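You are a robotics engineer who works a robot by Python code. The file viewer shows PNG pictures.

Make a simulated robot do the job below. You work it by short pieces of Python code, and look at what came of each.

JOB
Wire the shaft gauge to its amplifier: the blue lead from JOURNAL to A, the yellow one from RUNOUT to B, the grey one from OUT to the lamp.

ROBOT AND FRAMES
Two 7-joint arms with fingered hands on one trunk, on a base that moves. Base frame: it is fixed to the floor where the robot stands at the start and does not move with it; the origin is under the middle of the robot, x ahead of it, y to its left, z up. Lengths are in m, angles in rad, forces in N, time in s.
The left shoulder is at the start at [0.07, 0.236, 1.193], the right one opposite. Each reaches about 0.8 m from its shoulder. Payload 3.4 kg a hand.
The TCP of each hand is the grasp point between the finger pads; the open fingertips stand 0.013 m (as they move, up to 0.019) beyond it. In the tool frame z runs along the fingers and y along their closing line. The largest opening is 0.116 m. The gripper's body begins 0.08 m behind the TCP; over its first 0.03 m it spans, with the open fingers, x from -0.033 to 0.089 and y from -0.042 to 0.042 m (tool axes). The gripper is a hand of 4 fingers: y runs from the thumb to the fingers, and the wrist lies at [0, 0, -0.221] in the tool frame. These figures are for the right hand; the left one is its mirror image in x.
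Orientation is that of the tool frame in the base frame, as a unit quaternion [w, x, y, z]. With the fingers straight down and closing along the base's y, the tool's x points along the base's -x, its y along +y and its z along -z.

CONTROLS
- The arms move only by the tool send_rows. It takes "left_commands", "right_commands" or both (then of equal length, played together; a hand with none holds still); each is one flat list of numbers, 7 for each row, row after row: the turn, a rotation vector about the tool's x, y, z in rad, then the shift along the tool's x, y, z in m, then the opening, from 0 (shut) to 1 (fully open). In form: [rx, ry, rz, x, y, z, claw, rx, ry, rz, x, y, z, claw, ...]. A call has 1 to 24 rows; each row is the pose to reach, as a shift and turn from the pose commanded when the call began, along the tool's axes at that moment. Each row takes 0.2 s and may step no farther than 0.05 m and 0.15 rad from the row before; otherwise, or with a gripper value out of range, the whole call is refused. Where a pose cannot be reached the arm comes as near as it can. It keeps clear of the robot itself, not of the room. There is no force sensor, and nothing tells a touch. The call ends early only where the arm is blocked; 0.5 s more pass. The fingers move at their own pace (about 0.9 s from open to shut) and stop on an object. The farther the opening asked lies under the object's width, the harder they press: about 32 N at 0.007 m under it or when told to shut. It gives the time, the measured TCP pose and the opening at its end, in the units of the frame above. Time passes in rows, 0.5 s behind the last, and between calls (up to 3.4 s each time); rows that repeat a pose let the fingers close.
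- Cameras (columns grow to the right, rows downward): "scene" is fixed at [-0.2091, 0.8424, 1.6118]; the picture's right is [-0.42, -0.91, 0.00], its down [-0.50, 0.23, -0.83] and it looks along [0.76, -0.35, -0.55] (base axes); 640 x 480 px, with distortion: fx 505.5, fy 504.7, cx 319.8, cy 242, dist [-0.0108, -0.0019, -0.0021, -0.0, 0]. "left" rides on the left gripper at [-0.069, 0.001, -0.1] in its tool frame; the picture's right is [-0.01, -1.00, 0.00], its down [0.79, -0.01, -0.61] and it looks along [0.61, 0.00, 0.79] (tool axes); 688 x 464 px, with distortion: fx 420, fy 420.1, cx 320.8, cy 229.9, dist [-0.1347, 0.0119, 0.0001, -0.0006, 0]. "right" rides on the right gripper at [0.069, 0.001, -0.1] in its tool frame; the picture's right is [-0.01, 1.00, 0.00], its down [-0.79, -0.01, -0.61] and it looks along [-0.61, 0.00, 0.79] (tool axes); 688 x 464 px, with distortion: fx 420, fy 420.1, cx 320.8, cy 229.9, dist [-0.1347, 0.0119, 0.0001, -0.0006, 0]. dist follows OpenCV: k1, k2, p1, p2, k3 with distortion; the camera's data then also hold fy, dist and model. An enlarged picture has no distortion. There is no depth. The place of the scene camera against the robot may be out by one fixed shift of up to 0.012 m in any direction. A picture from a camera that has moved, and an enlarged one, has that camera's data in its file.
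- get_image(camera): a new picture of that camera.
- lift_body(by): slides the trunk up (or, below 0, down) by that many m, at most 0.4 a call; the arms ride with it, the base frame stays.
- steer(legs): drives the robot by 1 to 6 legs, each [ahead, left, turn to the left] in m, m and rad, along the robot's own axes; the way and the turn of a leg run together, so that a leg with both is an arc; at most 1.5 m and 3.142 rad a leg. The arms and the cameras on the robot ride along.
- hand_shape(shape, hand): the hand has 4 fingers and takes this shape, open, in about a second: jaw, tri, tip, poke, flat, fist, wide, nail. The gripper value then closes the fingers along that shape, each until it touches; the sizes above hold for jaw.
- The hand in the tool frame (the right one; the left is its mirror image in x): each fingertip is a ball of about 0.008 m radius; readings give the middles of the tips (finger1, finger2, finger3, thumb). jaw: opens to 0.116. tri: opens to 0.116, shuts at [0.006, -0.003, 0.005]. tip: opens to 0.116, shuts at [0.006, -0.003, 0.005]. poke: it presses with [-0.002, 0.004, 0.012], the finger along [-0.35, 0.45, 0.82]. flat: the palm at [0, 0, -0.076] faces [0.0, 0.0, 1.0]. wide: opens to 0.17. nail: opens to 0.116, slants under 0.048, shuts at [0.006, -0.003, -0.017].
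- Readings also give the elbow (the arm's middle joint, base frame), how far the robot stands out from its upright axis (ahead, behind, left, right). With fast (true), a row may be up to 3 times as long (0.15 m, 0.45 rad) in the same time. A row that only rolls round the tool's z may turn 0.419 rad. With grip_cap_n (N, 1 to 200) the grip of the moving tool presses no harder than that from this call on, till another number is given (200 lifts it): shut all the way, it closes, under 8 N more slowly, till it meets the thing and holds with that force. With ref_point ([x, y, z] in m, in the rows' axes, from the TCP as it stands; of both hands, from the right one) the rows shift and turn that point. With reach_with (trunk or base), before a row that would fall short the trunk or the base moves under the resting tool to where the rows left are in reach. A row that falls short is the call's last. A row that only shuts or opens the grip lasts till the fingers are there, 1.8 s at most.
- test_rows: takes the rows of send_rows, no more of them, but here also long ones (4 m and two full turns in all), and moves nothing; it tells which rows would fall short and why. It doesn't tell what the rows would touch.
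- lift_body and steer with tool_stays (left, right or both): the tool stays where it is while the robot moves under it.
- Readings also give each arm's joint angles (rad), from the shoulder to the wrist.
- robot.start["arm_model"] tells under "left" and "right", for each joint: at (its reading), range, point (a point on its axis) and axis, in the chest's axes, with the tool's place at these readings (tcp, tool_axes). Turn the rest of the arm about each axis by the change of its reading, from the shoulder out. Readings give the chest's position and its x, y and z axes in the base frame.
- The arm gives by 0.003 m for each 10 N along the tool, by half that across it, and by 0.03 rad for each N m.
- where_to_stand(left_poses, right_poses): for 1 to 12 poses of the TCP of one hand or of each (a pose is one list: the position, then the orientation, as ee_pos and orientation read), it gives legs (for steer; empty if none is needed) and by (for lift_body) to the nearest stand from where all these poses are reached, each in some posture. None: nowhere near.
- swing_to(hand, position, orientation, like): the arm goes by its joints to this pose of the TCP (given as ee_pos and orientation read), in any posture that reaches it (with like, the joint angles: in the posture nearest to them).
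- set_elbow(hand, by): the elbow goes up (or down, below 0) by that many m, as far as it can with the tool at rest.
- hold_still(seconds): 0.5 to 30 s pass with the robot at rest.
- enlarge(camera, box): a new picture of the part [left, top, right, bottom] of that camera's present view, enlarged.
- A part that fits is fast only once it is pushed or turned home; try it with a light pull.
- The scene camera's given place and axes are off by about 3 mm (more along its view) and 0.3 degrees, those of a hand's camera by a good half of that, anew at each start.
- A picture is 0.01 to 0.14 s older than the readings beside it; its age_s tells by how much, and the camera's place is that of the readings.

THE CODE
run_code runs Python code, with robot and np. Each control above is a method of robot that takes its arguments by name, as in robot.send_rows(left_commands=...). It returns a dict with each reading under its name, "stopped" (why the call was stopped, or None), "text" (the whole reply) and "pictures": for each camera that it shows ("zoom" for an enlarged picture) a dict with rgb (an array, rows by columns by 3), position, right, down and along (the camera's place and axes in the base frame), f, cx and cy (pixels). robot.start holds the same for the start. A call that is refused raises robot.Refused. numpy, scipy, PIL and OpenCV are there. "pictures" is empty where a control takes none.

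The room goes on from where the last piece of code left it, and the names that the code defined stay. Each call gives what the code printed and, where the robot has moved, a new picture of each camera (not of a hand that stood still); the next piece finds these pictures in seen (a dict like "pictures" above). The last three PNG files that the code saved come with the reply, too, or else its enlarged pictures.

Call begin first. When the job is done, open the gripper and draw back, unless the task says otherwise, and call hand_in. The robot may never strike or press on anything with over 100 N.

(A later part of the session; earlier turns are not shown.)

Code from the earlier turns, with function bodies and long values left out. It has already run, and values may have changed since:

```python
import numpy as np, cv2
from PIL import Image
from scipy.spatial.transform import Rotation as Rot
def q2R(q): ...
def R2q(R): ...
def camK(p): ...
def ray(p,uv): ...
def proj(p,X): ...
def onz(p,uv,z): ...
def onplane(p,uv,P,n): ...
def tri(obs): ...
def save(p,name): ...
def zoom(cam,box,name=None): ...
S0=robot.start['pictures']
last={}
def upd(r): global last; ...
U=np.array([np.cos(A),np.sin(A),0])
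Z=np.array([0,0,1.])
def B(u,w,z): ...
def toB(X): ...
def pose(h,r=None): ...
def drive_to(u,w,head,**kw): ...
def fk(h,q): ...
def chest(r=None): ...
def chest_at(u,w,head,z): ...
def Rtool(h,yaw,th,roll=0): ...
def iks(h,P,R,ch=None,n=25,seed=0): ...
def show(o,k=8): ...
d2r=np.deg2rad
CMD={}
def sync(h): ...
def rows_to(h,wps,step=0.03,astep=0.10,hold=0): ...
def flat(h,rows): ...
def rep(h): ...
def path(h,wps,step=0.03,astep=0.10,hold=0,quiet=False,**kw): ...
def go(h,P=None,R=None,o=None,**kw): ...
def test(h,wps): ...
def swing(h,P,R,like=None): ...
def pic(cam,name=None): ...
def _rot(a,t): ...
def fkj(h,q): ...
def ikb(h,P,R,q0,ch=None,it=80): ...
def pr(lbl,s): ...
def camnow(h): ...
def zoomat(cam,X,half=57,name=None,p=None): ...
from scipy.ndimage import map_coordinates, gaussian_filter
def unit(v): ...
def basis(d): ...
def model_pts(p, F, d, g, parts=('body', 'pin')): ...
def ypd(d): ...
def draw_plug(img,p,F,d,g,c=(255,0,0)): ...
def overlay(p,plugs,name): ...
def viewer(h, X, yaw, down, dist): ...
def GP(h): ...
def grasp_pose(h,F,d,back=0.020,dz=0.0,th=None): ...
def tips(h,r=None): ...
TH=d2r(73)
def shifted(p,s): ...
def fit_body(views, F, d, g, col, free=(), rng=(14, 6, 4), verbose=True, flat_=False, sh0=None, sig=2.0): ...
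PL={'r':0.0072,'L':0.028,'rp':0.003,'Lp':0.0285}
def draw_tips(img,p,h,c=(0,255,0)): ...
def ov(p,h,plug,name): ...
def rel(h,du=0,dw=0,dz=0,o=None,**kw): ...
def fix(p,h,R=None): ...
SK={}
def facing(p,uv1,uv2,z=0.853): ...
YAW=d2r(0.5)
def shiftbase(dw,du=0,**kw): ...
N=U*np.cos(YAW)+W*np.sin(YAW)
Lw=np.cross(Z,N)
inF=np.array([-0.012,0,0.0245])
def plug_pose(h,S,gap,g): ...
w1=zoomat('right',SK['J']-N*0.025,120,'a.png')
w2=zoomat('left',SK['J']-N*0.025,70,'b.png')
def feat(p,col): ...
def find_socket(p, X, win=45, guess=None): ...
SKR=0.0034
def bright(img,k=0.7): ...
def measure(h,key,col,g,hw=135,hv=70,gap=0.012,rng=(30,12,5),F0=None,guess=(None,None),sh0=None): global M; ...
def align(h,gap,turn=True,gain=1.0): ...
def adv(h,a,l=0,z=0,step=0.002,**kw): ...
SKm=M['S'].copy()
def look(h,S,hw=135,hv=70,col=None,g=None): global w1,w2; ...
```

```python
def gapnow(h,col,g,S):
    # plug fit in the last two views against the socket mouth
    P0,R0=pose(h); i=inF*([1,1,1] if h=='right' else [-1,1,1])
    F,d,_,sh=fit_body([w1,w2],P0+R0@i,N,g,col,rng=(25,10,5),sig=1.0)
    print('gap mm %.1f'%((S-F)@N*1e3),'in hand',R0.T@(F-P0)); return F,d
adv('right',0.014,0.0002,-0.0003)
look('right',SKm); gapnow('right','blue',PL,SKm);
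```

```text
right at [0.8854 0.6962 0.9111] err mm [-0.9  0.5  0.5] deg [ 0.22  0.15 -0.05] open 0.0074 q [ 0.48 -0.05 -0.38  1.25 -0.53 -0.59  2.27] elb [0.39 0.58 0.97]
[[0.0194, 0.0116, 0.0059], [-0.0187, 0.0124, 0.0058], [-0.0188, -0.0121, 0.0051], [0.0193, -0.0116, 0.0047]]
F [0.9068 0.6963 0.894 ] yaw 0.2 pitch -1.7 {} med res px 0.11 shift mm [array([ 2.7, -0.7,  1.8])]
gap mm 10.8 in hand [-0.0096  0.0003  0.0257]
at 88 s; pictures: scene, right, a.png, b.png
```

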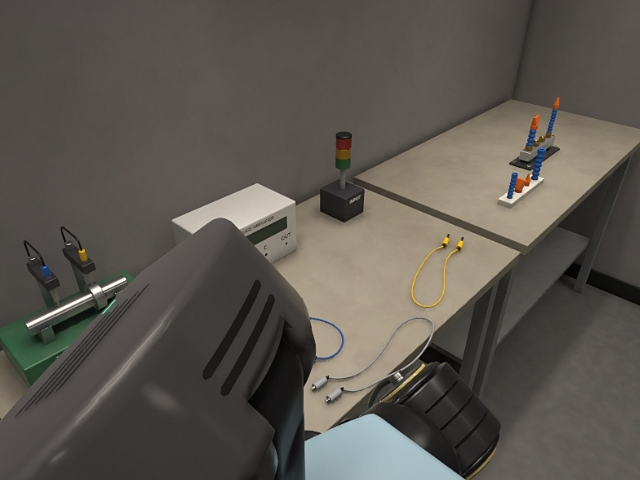

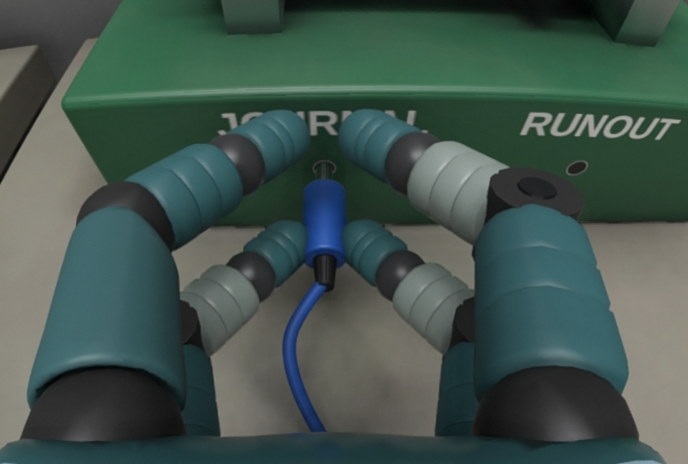

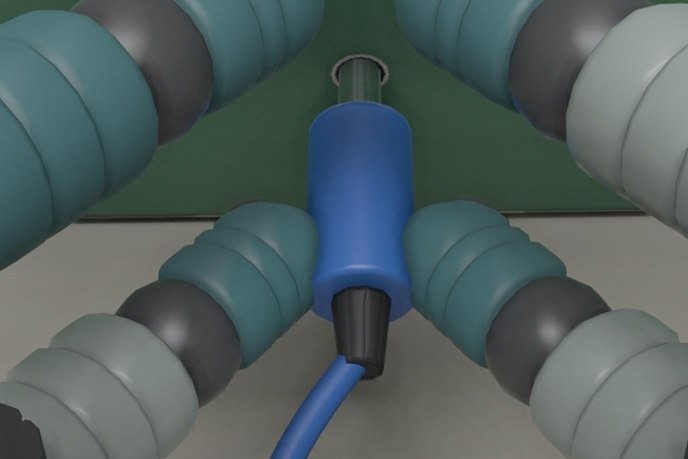

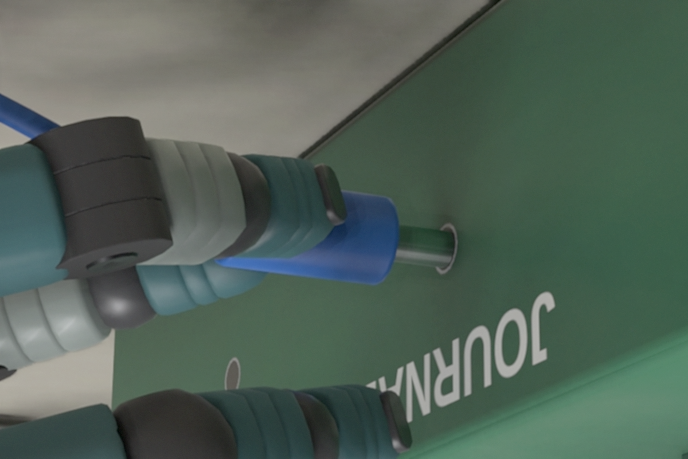

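```python
adv('right',0.010,0.0,-0.0007)
look('right',SKm); gapnow('right','blue',PL,SKm);
```

```text
right at [0.8926 0.696  0.9101] err mm [-3.7  0.1  0.2] deg [0.2  0.41 0.05] open 0.0082 q [ 0.52 -0.06 -0.37  1.19 -0.53 -0.57  2.27] elb [0.39 0.58 0.97]
[[0.0194, 0.0116, 0.0059], [-0.019, 0.0118, 0.0042], [-0.0188, -0.0121, 0.0051], [0.0193, -0.0116, 0.0047]]
F [0.9125 0.6964 0.8924] yaw 1.0 pitch -1.0 {} med res px 0.09 shift mm [array([ 0.6, -0.1,  0.6])]
gap mm 5.1 in hand [-0.0105  0.      0.0245]
at 90 s; pictures: scene, right, a.png, b.png
```

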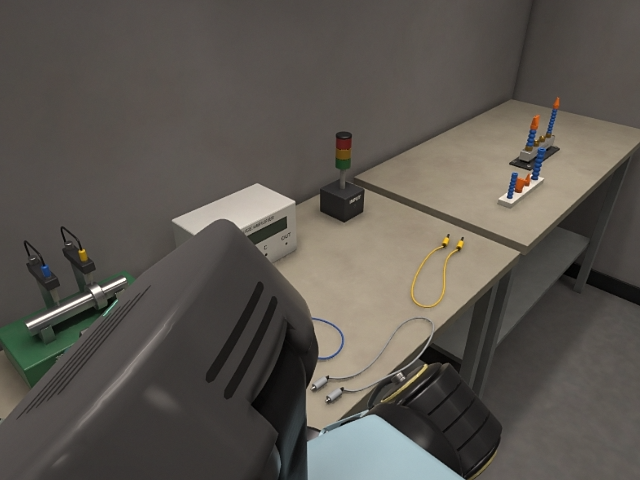

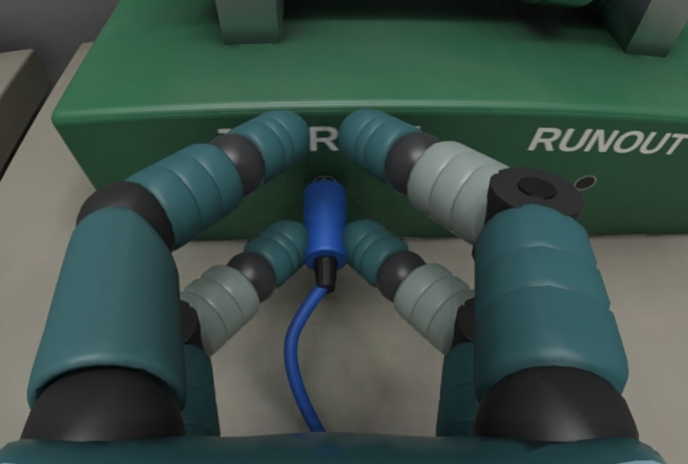

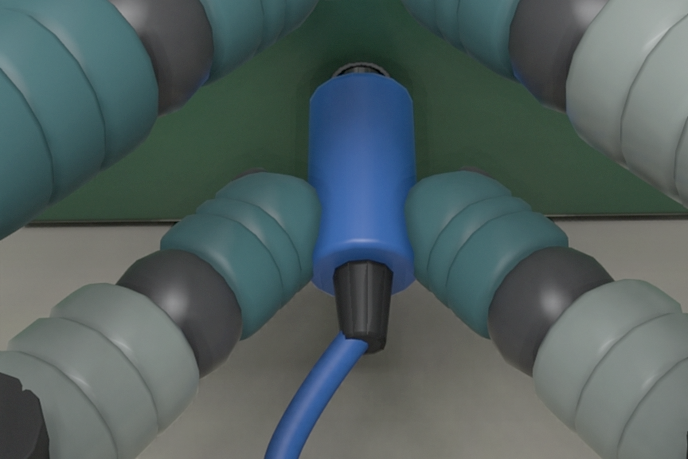

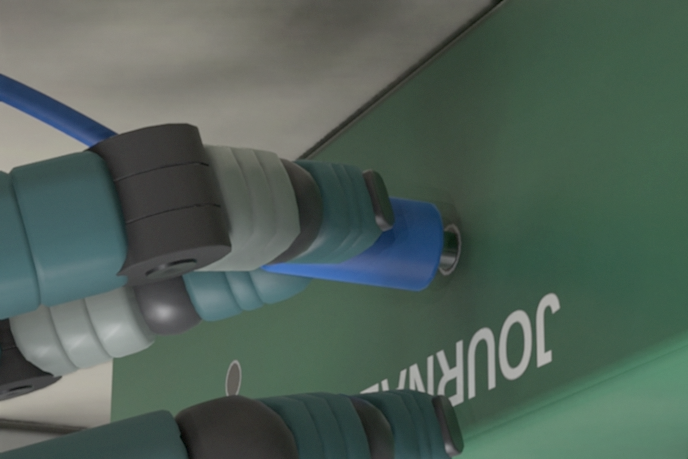

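```python
print('RUNOUT before',toB(onplane(w2,(233,378),SKm,N)))
adv('right',0.004,0.0,0.0,step=0.001)
look('right',SKm); gapnow('right','blue',PL,SKm);
```

```text
RUNOUT before [0.9185 0.5964 0.8904]
right at [0.8968 0.696  0.9093] err mm [-3.4  0.1 -0.6] deg [0.17 0.25 0.05] open 0.0077 q [ 0.54 -0.06 -0.36  1.16 -0.53 -0.56  2.28] elb [0.4  0.59 0.97]
[[0.0194, 0.0116, 0.0059], [-0.0196, 0.0118, 0.005], [-0.0187, -0.0124, 0.0041], [0.0193, -0.0116, 0.0047]]
F [0.9179 0.6952 0.8931] yaw 1.2 pitch -0.5 {} med res px 0.09 shift mm [array([ 0.9, -0.2,  1.7])]
gap mm -0.2 in hand [-0.0088  0.0012  0.025 ]
at 91 s; pictures: scene, right, a.png, b.png
```

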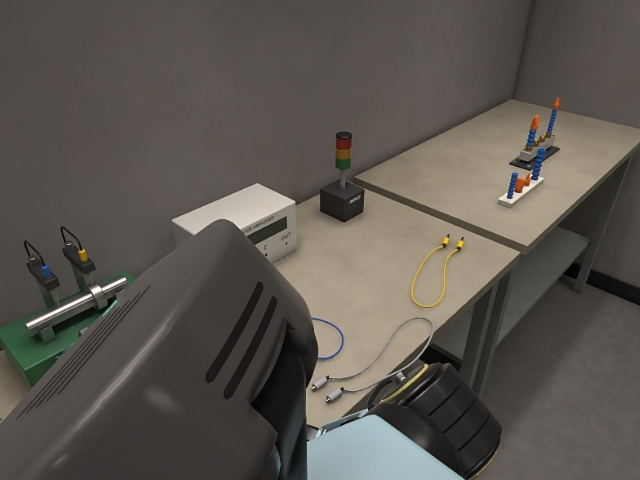

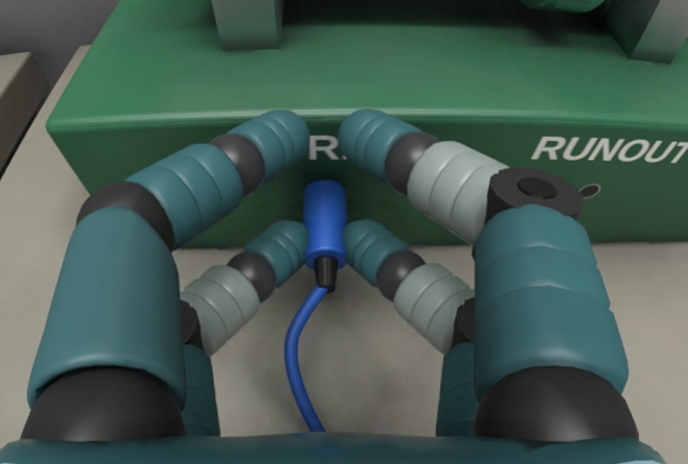

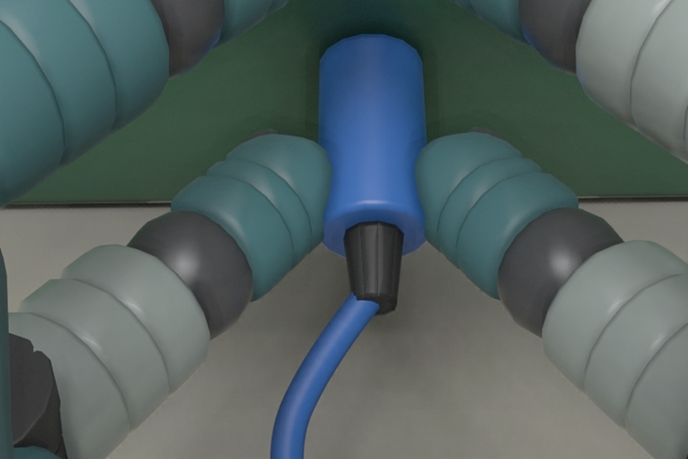

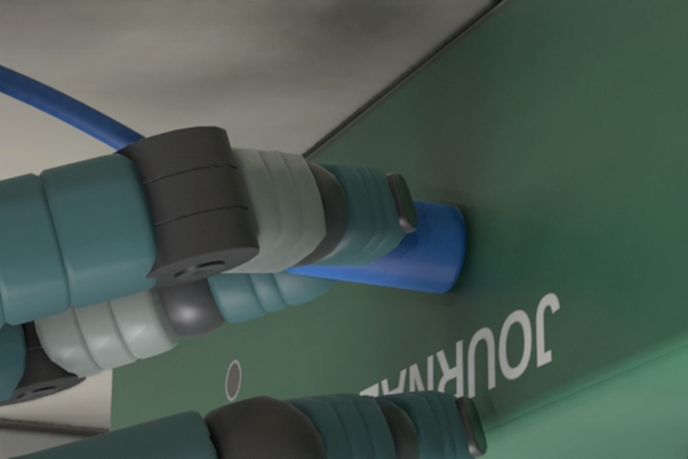

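```python
def edge_crop(p,S,n=70):
    uv=proj(p,S); x,y=int(uv[0]),int(uv[1]); im=bright(p['rgb'])
    im=np.pad(im,((n,n),(n,n),(0,0))); return cv2.resize(im[y:y+2*n,x:x+2*n],None,fx=2,fy=2,interpolation=cv2.INTER_CUBIC)
def sideshot(oh,box): return zoom(oh,box)
def boxat(oh,S,hw=57):
    p=pic(oh); uv=proj(fix(p,oh),S); hh=hw*464/688
    return [round(uv[0]-hw),round(uv[1]-hh),round(uv[0]+hw),round(uv[1]+hh)]
def strip(ps,name):
    ims=[bright(p['rgb'])[100:360,172:516] for p in ps]
    while len(ims)%2: ims.append(ims[-1]*0)
    Image.fromarray(np.vstack([np.hstack(ims[i:i+2]) for i in range(0,len(ims),2)])).save(name)
bx=boxat('left',SKm)
ps=[zoom('left',bx)]
adv('right',0.0015,step=0.001); ps.append(zoom('left',bx))
adv('right',-0.0045,step=0.0015); ps.append(zoom('left',bx))
adv('right',-0.0017,step=0.001); ps.append(zoom('left',bx))
strip(ps,'a.png')
```

```text
right at [0.8985 0.6945 0.9098] err mm [-3.2 -1.4 -0.1] deg [0.17 0.25 0.05] open 0.0077 q [ 0.54 -0.06 -0.36  1.16 -0.53 -0.55  2.28] elb [0.4  0.59 0.97]
right at [0.8979 0.6946 0.9089] err mm [ 0.7 -1.3 -1. ] deg [0.17 0.25 0.05] open 0.0075 q [ 0.53 -0.06 -0.36  1.17 -0.54 -0.55  2.28] elb [0.4  0.59 0.97]
right at [0.897  0.6947 0.9101] err mm [ 1.4 -1.1  0.2] deg [ 0.19 -0.01 -0.05] open 0.0072 q [ 0.52 -0.06 -0.36  1.18 -0.54 -0.55  2.28] elb [0.4  0.59 0.97]
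at 94 s; pictures: scene, a.png
```

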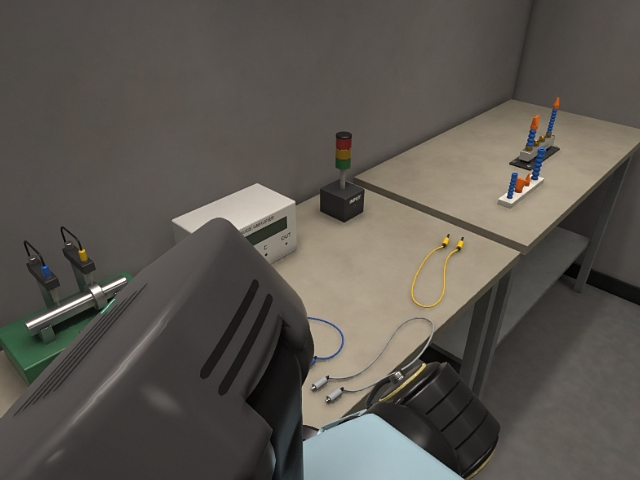

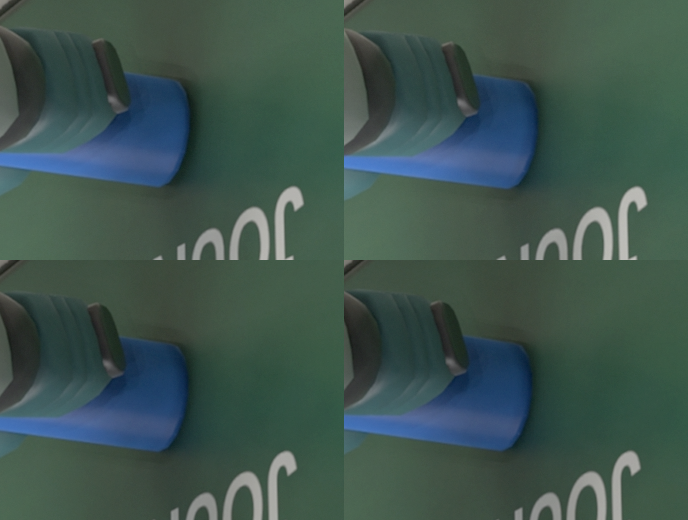

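```python
ps=[zoom('left',bx)]
adv('right',0.0062,step=0.002); ps.append(zoom('left',bx))
adv('right',0.002,step=0.001); ps.append(zoom('left',bx))
adv('right',-0.0055,step=0.002); ps.append(zoom('left',bx))
strip(ps,'a.png')
```

```text
right at [0.8985 0.6938 0.9094] err mm [-3.3 -2.1 -0.5] deg [ 0.26  0.4  -0.05] open 0.0072 q [ 0.54 -0.07 -0.36  1.15 -0.53 -0.55  2.28] elb [0.4  0.59 0.97]
right at [0.8995 0.695  0.9104] err mm [-4.3 -0.9  0.5] deg [ 0.29  0.56 -0.05] open 0.0078 q [ 0.55 -0.07 -0.36  1.14 -0.53 -0.55  2.27] elb [0.4  0.59 0.97]
right at [0.8992 0.6948 0.9096] err mm [ 0.9 -1.1 -0.3] deg [ 0.23  0.24 -0.04] open 0.008 q [ 0.53 -0.07 -0.36  1.17 -0.54 -0.56  2.27] elb [0.4  0.59 0.97]
at 96 s; pictures: scene, a.png
```

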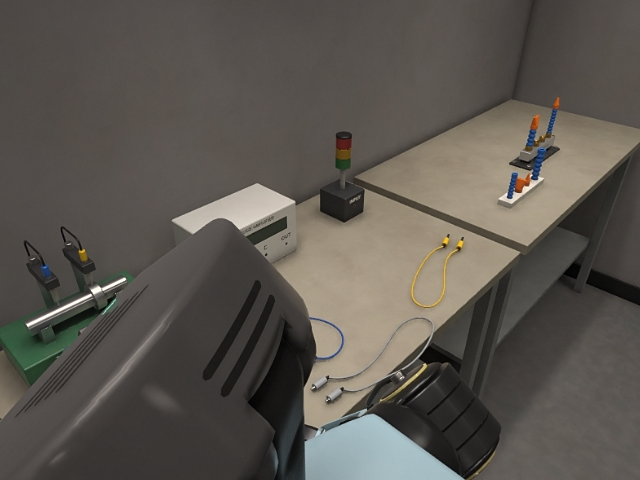

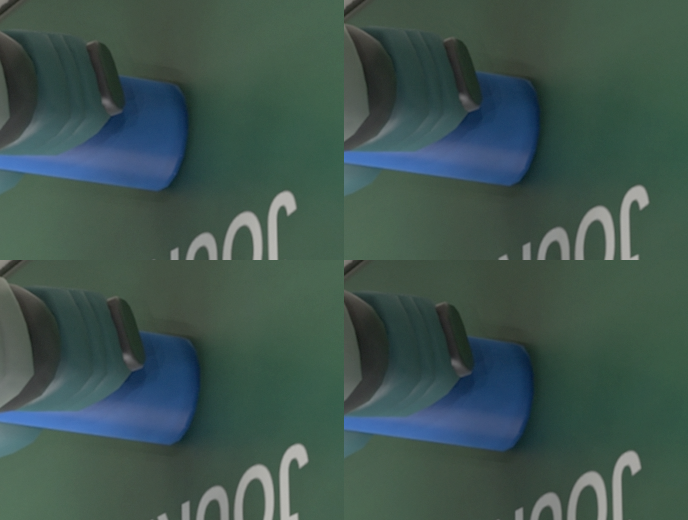

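```python
def release(h,o=0.22):
    go(h,o=o,hold=1,quiet=True)
    P,R=CMD[h]
    path(h,[(P-N*0.012+Z*0.012,R,o),(P-N*0.04+Z*0.04,R,o),(P-N*0.07+Z*0.07,R,o)],step=0.01)
release('right')
go('right',o=0.6,quiet=True)
zoom('left',bx,'a.png');
```

```text
right at [0.8278 0.6951 0.9799] err mm [-0.5 -0.1  0. ] deg [ 0.2   0.06 -0.07] open 0.0265 q [ 0.35  0.01 -0.41  1.7  -0.41 -0.87  2.11] elb [0.36 0.57 0.94]
at 101 s; pictures: scene, right, a.png
```

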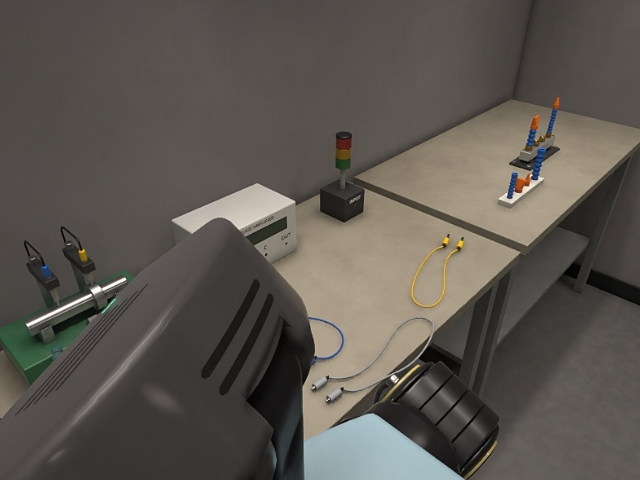

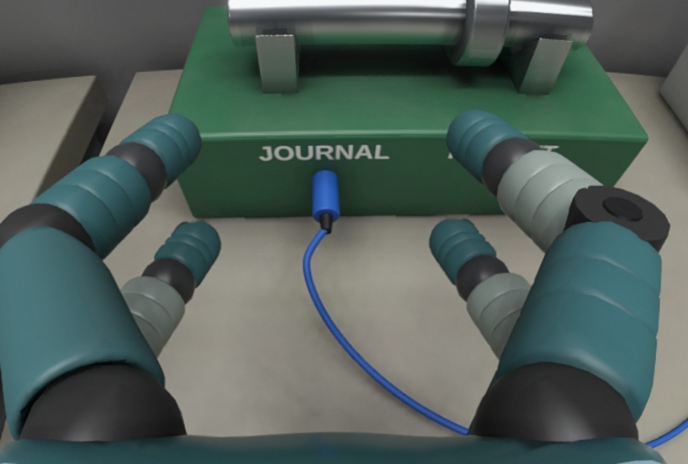

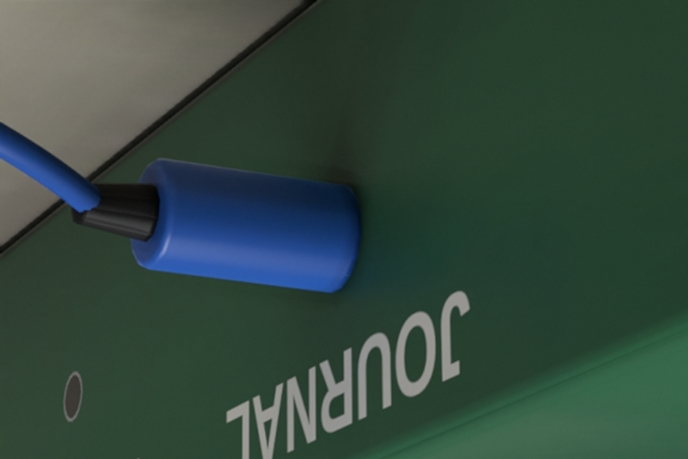

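```python
P,R=CMD['left']
path('left',[(P+B(-0.04,0,0.08),R,1.0),(B(.62,1.0,1.10),Rtool('right',d2r(-70),d2r(30)),1.0)])
path('right',[(B(.78,.72,1.0),Rtool('right',d2r(25),TH),0.6),(B(.70,.78,1.0),Rtool('right',d2r(60),TH),0.6)],step=0.02,astep=0.08)
r=drive_to(0.165,0.42,0.003); sync('left'); sync('right'); rep('right'); rep('left')
```

```text
left at [0.62   1.0011 1.1007] err mm [-0.   1.1  0.7] deg [-0.    0.04  0.1 ] open 0.1159 q [ 1.49  1.24 -1.17  1.98 -1.23  1.41  1.12] elb [0.35 1.28 1.2 ]
right at [0.7011 0.7794 1.0012] err mm [ 1.1 -0.6  1.2] deg [-0.16 -0.03 -0.24] open 0.0686 q [ 0.56  0.73 -0.77  1.92  1.32 -0.55  1.15] elb [0.37 0.39 1.02]
robot at [0.1677 0.4238] 0.010000000000000009
right at [0.7013 0.4126 1.0002] err mm [0. 0. 0.] deg [0. 0. 0.] open 0.0686 q [ 0.56  0.73 -0.77  1.92  1.32 -0.55  1.15] elb [0.37 0.02 1.02]
left at [0.6201 0.6333 1.1005] err mm [0. 0. 0.] deg [0. 0. 0.] open 0.1159 q [ 1.5   1.24 -1.17  1.98 -1.23  1.41  1.12] elb [0.35 0.91 1.2 ]
at 110 s; pictures: scene, right, left
```

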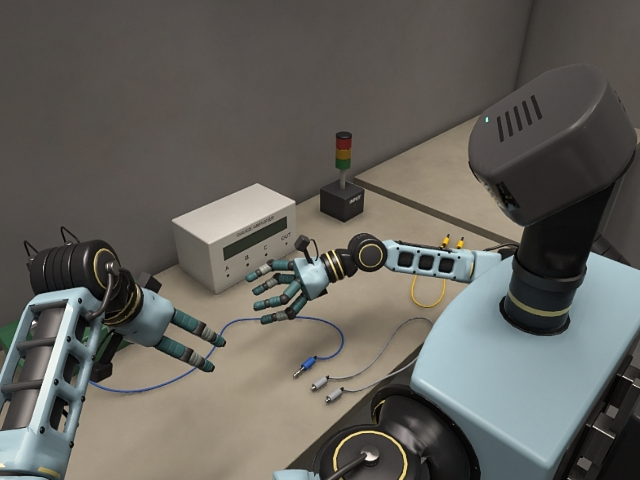

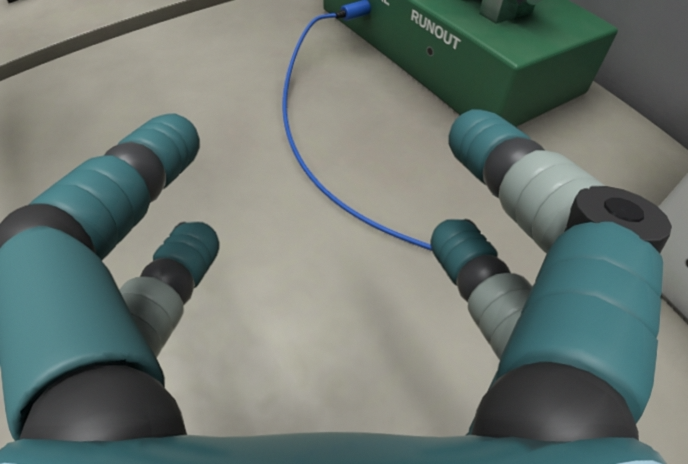

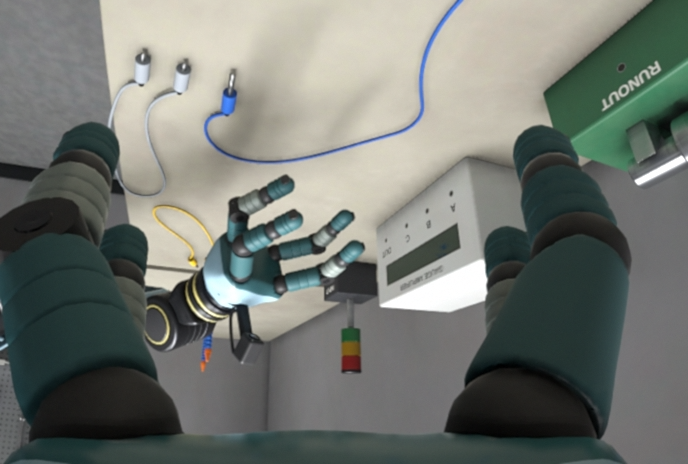

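```python
ZP=0.8573
def fit_flat(p,F,d,g,col,rng=(40,15,6),z=None):
    z=ZP if z is None else z
    F_,d_,_,_=fit_body([p],F,d,g,col,rng=rng,flat_=True,verbose=False)
    o=np.array(p['position']); C=F_-d_*g['L']/2; C=o+(C-o)*(z-o[2])/(C[2]-o[2]); d_=unit(d_*[1,1,0])
    print('free-depth z %.4f'%F_[2],end=' '); F2=C+d_*g['L']/2
    print('F',toB(F2),'yaw %.1f'%ypd(d_)[0]); return F2,d_
def rough(p,uv_tip,uv_rear,g):
    a,b=onz(p,uv_tip,ZP),onz(p,uv_rear,ZP); d=unit(a-b); print('len',np.linalg.norm(a-b))
    return a-d*g['Lp'],d
F,d=rough(seen['left'],(233,69),(227,114),PL); print(toB(F),ypd(d))
def hover(h,F,d,g,col,dz,o=0.19,view=True,rng=(40,15,6),back=0.021,step=0.02):
    oh='left' if h=='right' else 'right'
    Pg,Rg=grasp_pose(h,F,d,back=back,dz=dz)
    go(h,Pg,Rg,o=o,step=step,astep=0.08)
    w=fix(zoomat(h,F-d*0.005,120),h)
    F,d=fit_flat(w,F,d,g,col,rng=rng)
    ov(w,h,(F,d,g),'a.png')
    if view: w2=zoomat(oh,F+Z*0.005,60,'b.png')
    return F,d
P,R=viewer('left',F,d2r(-80),d2r(22),0.36)
go('left',P,R)
Pg,Rg=grasp_pose('right',F,d,dz=0.10); go('right',Pg,Rg,o=0.19,astep=0.08)
F,d=hover('right',F,d,PL,'blue',0.035)
```

```text
len 0.07230563498375231
[0.6108 0.3897 0.8573] (np.float64(94.93008110373826), np.float64(0.0))
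left at [0.5721 0.6084 0.9384] err mm [-0.9 -1.8 -2.2] deg [-0.22  0.12  0.14] open 0.1159 q [ 1.15  1.33 -1.34  2.15 -1.42  1.05  0.89] elb [0.32 0.92 1.16]
right at [0.6133 0.3688 0.9771] err mm [ 0.9 -2.2  0.3] deg [ 0.21 -0.31 -0.11] open 0.0217 q [ 0.5   0.76 -0.63  1.73  2.07 -1.15  0.28] elb [0.36 0.01 1.02]
right at [0.6137 0.3682 0.912 ] err mm [ 1.2 -1.8  0.2] deg [ 0.17 -0.1   0.05] open 0.0217 q [ 0.43  0.69 -0.65  1.58  2.05 -1.17  0.11] elb [0.35 0.03 1.  ]
free-depth z 0.8605 F [0.6097 0.3847 0.8573] yaw 94.5
at 116 s; pictures: scene, right, left, a.png, b.png
```

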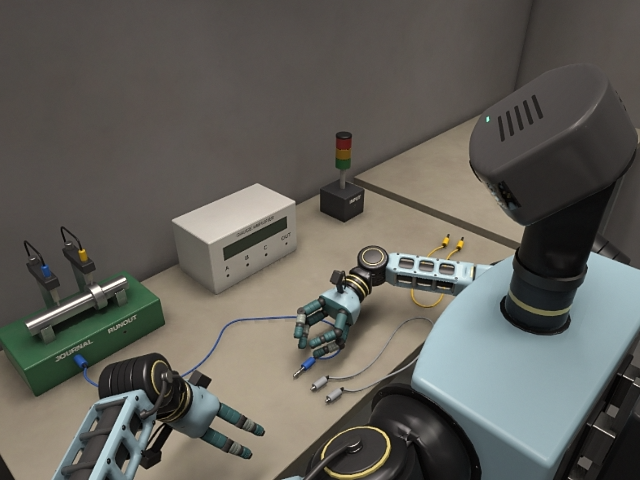

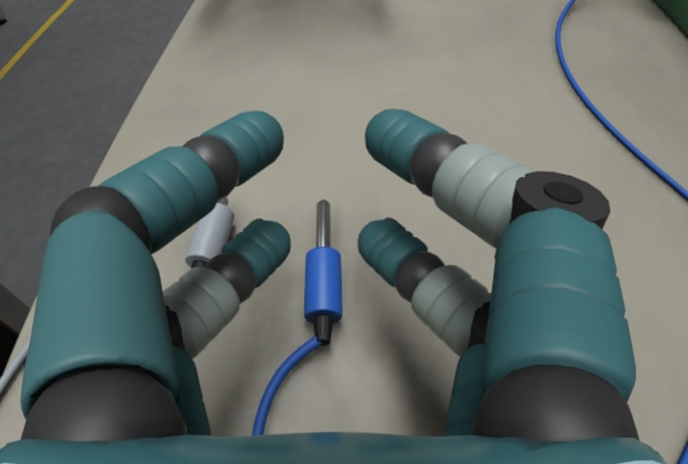

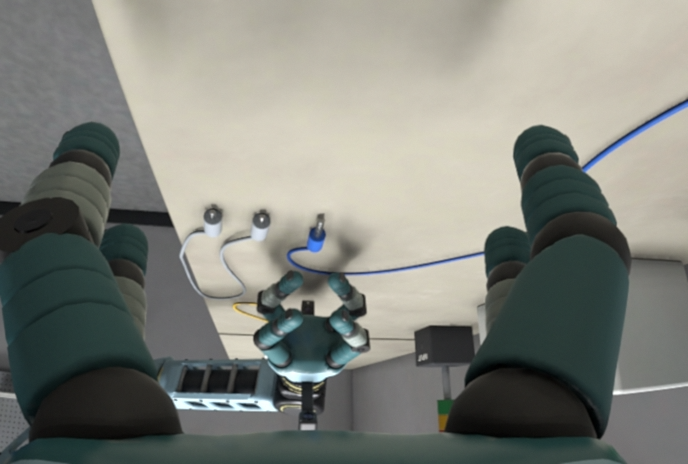

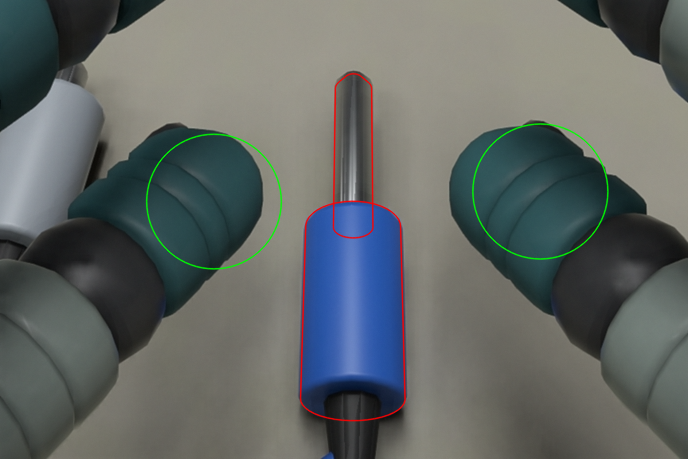

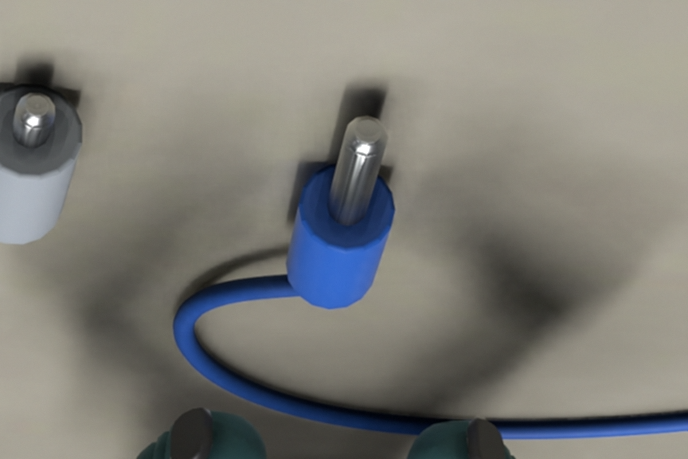

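```python
HE={}
for h in ['right','left']:
    P0,R0=pose(h,robot.start); p=S0[h]
    Rc_=R0.T@np.array([p['right'],p['down'],p['along']]).T
    print(h,R0.T@(p['position']-P0),Rc_.T)
def mkHE(h,dy):
    s=1 if h=='right' else -1
    al=unit([-0.6070*s,-0.0045,0.7947]); rt=np.array([-0.0090,1.0*s,0]); rt=unit(rt-al*(rt@al)); dn=np.cross(al,rt)
    return np.array([0.069*s,0.001+dy,-0.1]),np.array([rt,dn,al]).T
HE['right']=mkHE('right',0); HE['left']=mkHE('left',0)
def own(p,h,PR=None):
    P,R=PR or CMD[h]; q=dict(p); t,Rc_=HE[h]; Rw=R@Rc_
    q['position']=P+R@t; q['right'],q['down'],q['along']=Rw[:,0],Rw[:,1],Rw[:,2]; return q
I3=(np.zeros(3),np.eye(3))
for h in ['right','left']:
    p=own(seen[h],h,I3); t=np.array(last[h+'_fingertips']); print(h,proj(p,[[0.019,0,0.005],[-0.019,0,0.005]]))
zl_=zoom('left',[40,100,640,300],'b.png'); zr_=zoom('right',[240,90,410,290],'a.png')
```

```text
right [ 0.0688 -0.002  -0.0991] [[-0.0086  0.9999  0.0003]
 [-0.7966 -0.0067 -0.6045]
 [-0.6045 -0.0054  0.7966]]
left [-0.0691  0.0002 -0.1013] [[-0.0085 -1.     -0.001 ]
 [ 0.7945 -0.0061 -0.6072]
 [ 0.6072 -0.006   0.7945]]
right [[318.3691 141.849 ]
 [319.757  248.9296]]
left [[321.8419 248.9295]
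 [323.2084 141.8503]]
at 116 s; pictures: b.png, a.png
```

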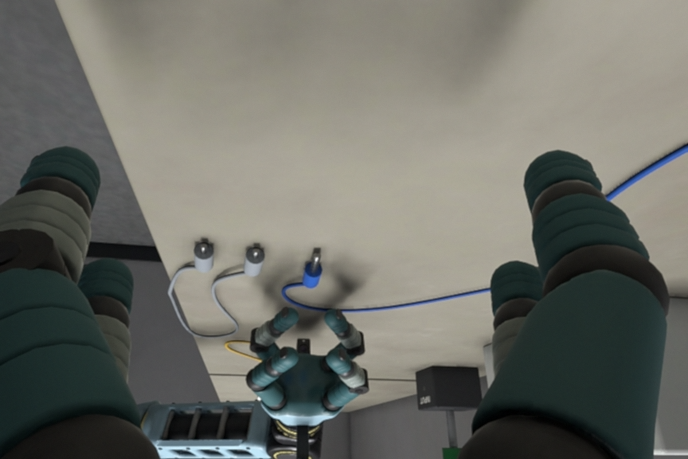

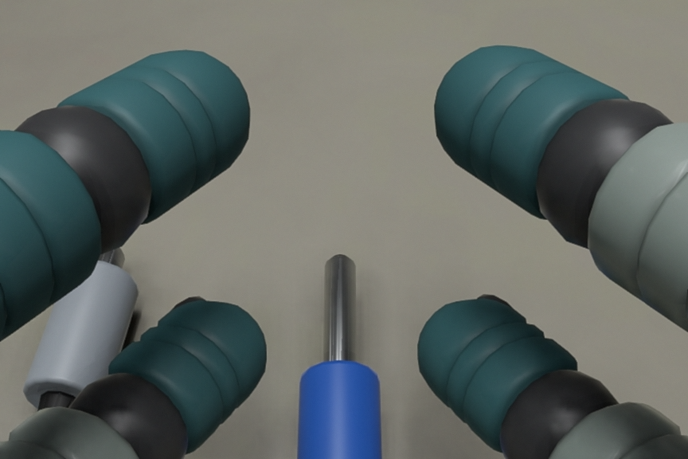

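```python
t,Rc_=mkHE('right',-0.0016); HE['right']=(t+Rc_[:,1]*0.0012,Rc_)
t,Rc_=mkHE('left',-0.0018); HE['left']=(t-Rc_[:,1]*0.0008,Rc_)
def fix(p,h,R=None): return own(p,h)
def draw_tips(img,p,h,c=(0,255,0)):
    P,R=CMD[h]
    for t in np.array(last[h+'_fingertips'])@R.T+P:
        uv=proj(p,t); rr=0.008/((t-p['position'])@p['along'])*p['f']
        cv2.circle(img,(int(uv[0]*16),int(uv[1]*16)),int(rr*16),c,1,cv2.LINE_AA,4)
    return img
F,d=hover('right',F,d,PL,'blue',0.016,step=0.008)
F,d=hover('right',F,d,PL,'blue',0.001,step=0.004)
Pg,Rg=grasp_pose('right',F,d,back=0.021); print('left to go',toB(Pg-CMD['right'][0])*1e3)
```

```text
right at [0.6122 0.3646 0.8913] err mm [ 1.  -0.4 -1.5] deg [ 0.2  -0.06 -0.05] open 0.0217 q [ 0.4   0.67 -0.65  1.54  2.05 -1.17  0.06] elb [0.35 0.03 1.  ]
free-depth z 0.8599 F [0.611  0.3873 0.8573] yaw 94.6
right at [0.6131 0.3659 0.8777] err mm [ 0.5 -1.6 -0.1] deg [ 0.2  -0.06 -0.1 ] open 0.0217 q [ 0.4   0.65 -0.66  1.49  2.04 -1.18  0.02] elb [0.35 0.04 0.99]
free-depth z 0.8596 F [0.6113 0.3874 0.8573] yaw 94.8
left to go [ 0.3894  0.1609 -1.    ]
at 118 s; pictures: scene, right, a.png, b.png
```

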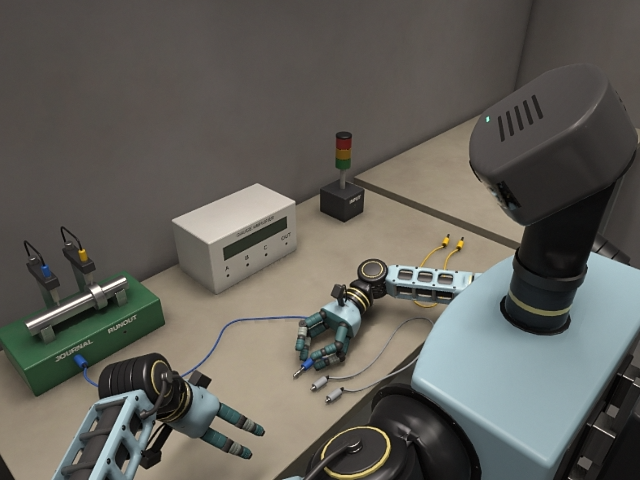

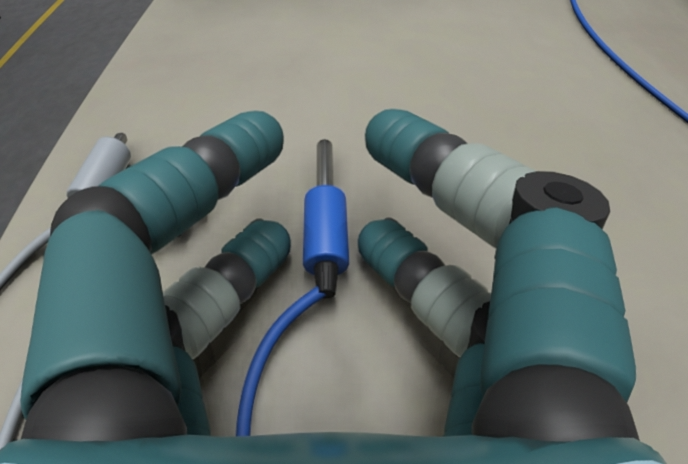

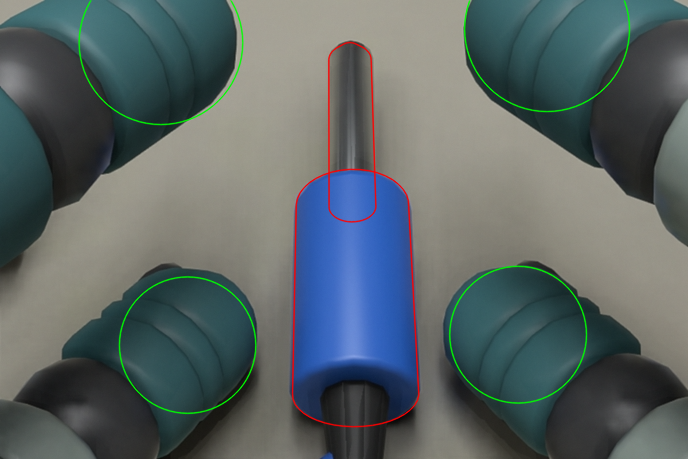

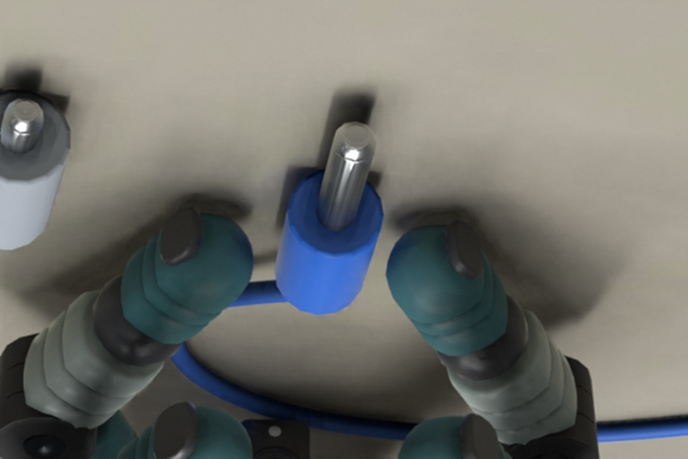

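```python
BACK=0.022
def close_lift(h,F,d,g,col,back=None,dz=-0.0004,o=0.065,lift=0.05):
    oh='left' if h=='right' else 'right'
    Pg,Rg=grasp_pose(h,F,d,back=back or BACK,dz=dz); go(h,Pg,Rg,step=0.002)
    go(h,o=0.13,quiet=True); go(h,o=o,hold=2)
    rel(h,0,0,0.012,step=0.004,quiet=True); rel(h,0,0,lift-0.012,step=0.012)
    print(last[h+'_fingertips'])
    Fg=F+Z*lift
    zoomat(h,Fg-d*0.005,120,'a.png'); zoomat(oh,Fg,60,'b.png')
close_lift('right',F,d,PL,'blue')
```

```text
right at [0.6135 0.3649 0.8773] err mm [ 0.5 -1.8  0.9] deg [ 0.07 -0.01 -0.08] open 0.0217 q [ 0.4   0.64 -0.66  1.48  2.04 -1.19  0.01] elb [0.35 0.04 0.99]
right at [0.6137 0.3644 0.8769] err mm [ 0.6 -2.3  0.5] deg [ 0.13 -0.05  0.08] open 0.0098 q [ 0.4   0.64 -0.66  1.47  2.04 -1.19  0.01] elb [0.35 0.04 0.99]
right at [0.6138 0.3647 0.9259] err mm [ 0.7 -2.  -0.5] deg [ 0.   -0.03  0.1 ] open 0.0069 q [ 0.44  0.71 -0.65  1.61  2.06 -1.17  0.14] elb [0.36 0.02 1.01]
[[0.019, 0.0113, 0.0051], [-0.0191, 0.0138, 0.0041], [-0.0191, -0.0128, 0.0052], [0.0185, -0.0108, 0.0048]]
at 124 s; pictures: scene, right, a.png, b.png
```

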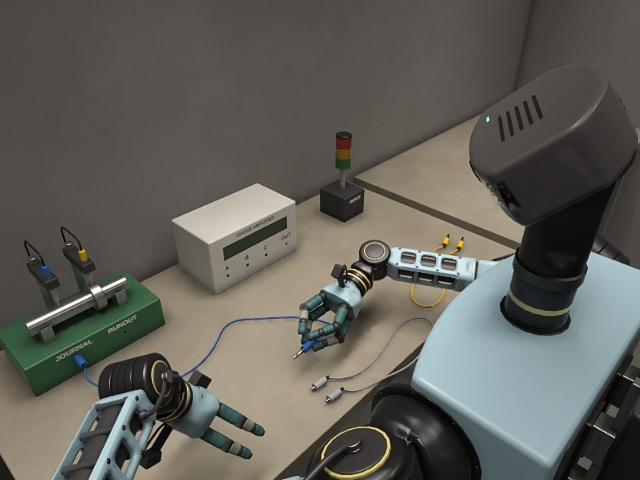

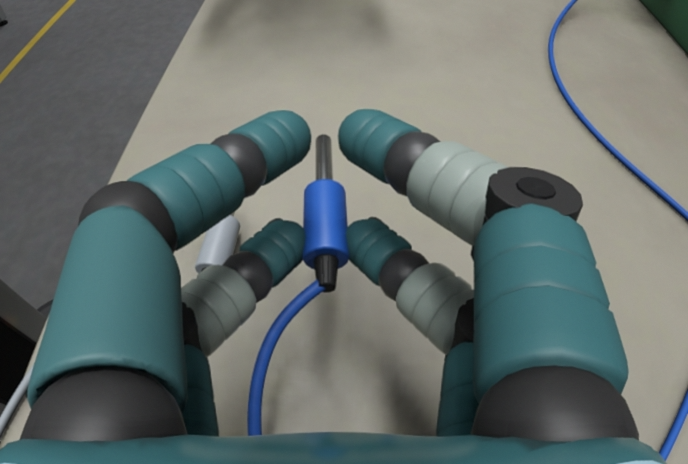

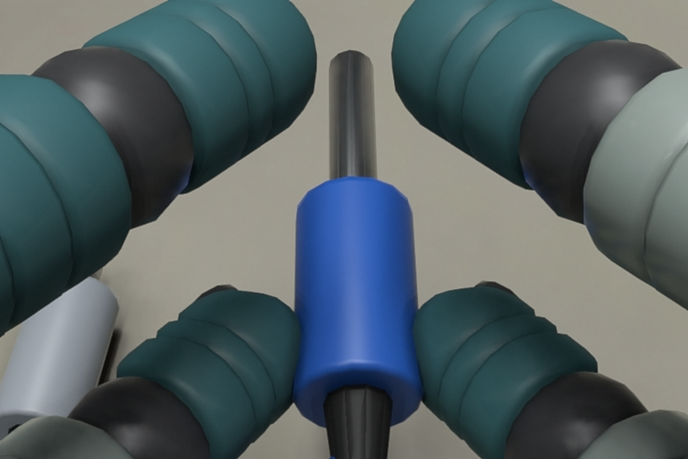

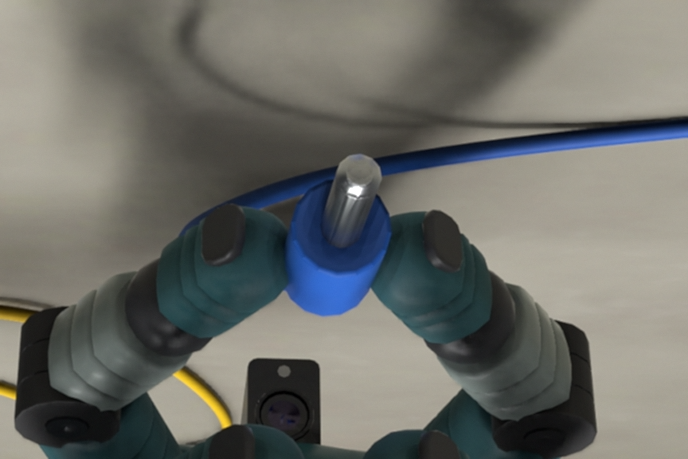

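```python
SK['A']=B(0.922,0.3295,0.8915); SK['B']=B(0.9225,0.2705,0.8915); SK['OUT']=B(0.9237,0.143,0.8915)
rel('left',0,0.03,0.10,quiet=True)
path('right',[(B(.72,.36,.96),Rtool('right',d2r(60),TH),0.065),(B(.78,.35,.95),Rtool('right',d2r(25),TH),0.065),(B(.81,.33,.94),Rtool('right',YAW,TH),0.065)],step=0.02,astep=0.08)
P,R=viewer('left',SK['A']-U*0.02,d2r(-60),d2r(20),0.33); print(toB(P))
path('left',[(P+Z*0.08,R,1.0),(P,R,1.0)])
```

```text
right at [0.8106 0.3293 0.9396] err mm [ 0.6 -0.7 -0.4] deg [ 0.33 -0.    0.28] open 0.0068 q [ 0.18 -0.14 -0.3   1.69 -0.52 -0.69  2.01] elb [0.32 0.24 0.93]
[0.8037 0.5018 0.9567]
left at [0.8041 0.5007 0.9562] err mm [ 0.4 -1.1 -0.5] deg [ 0.08  0.19 -0.38] open 0.1159 q [ 1.37  0.49 -1.38  1.18 -1.54  1.07  1.12] elb [0.49 0.77 1.15]
at 134 s; pictures: scene, right, left
```

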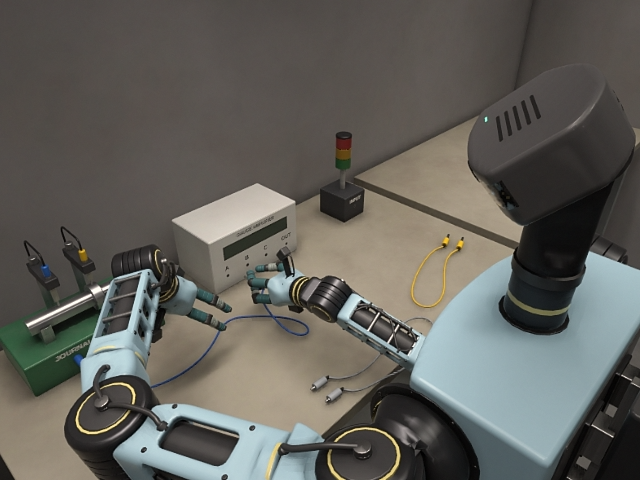

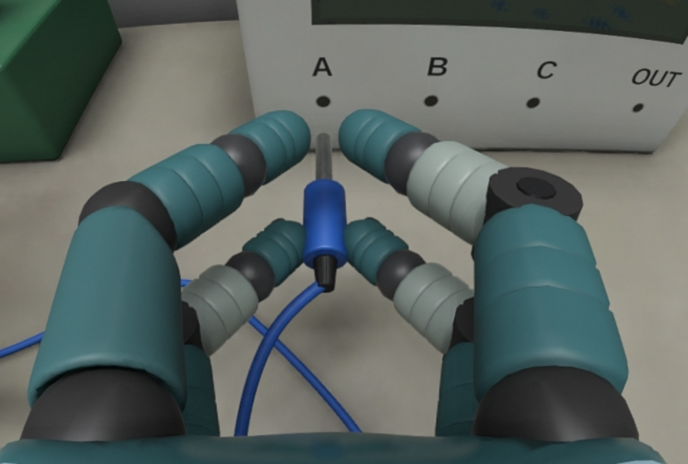

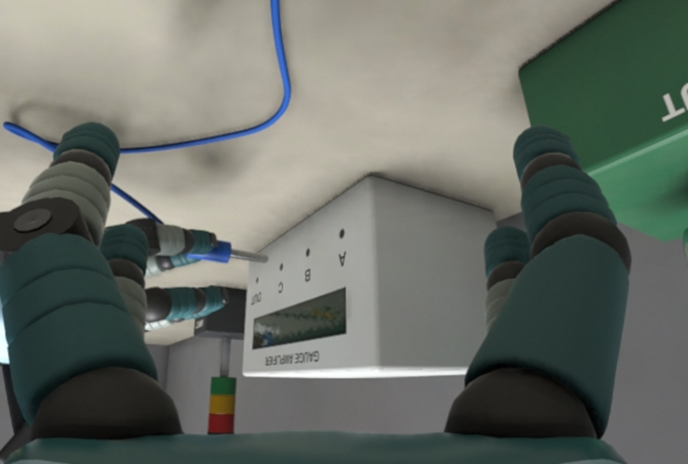

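```python
Pi,Ri=plug_pose('right',SK['A'],0.012,PL)
path('right',[(Pi-N*0.02+Z*0.004,Ri,0.065),(Pi,Ri,0.065)],step=0.012)
measure('right','A','blue',PL);
```

```text
right at [0.8601 0.3266 0.9111] err mm [-1.  -2.4  1. ] deg [ 0.29 -0.09  0.11] open 0.0066 q [ 0.35 -0.13 -0.28  1.39 -0.58 -0.56  2.14] elb [0.36 0.23 0.95]
F [0.8822 0.3293 0.8918] yaw 1.5 pitch 0.8 {} med res px 0.30 shift mm [array([-0., -0., -0.])]
socket [0.9248 0.3321 0.8906] [0.0008, 0.0008] | socket - tip mm: along 13.6 left 2.0 up -1.5
at 136 s; pictures: scene, right, a.png, b.png
```

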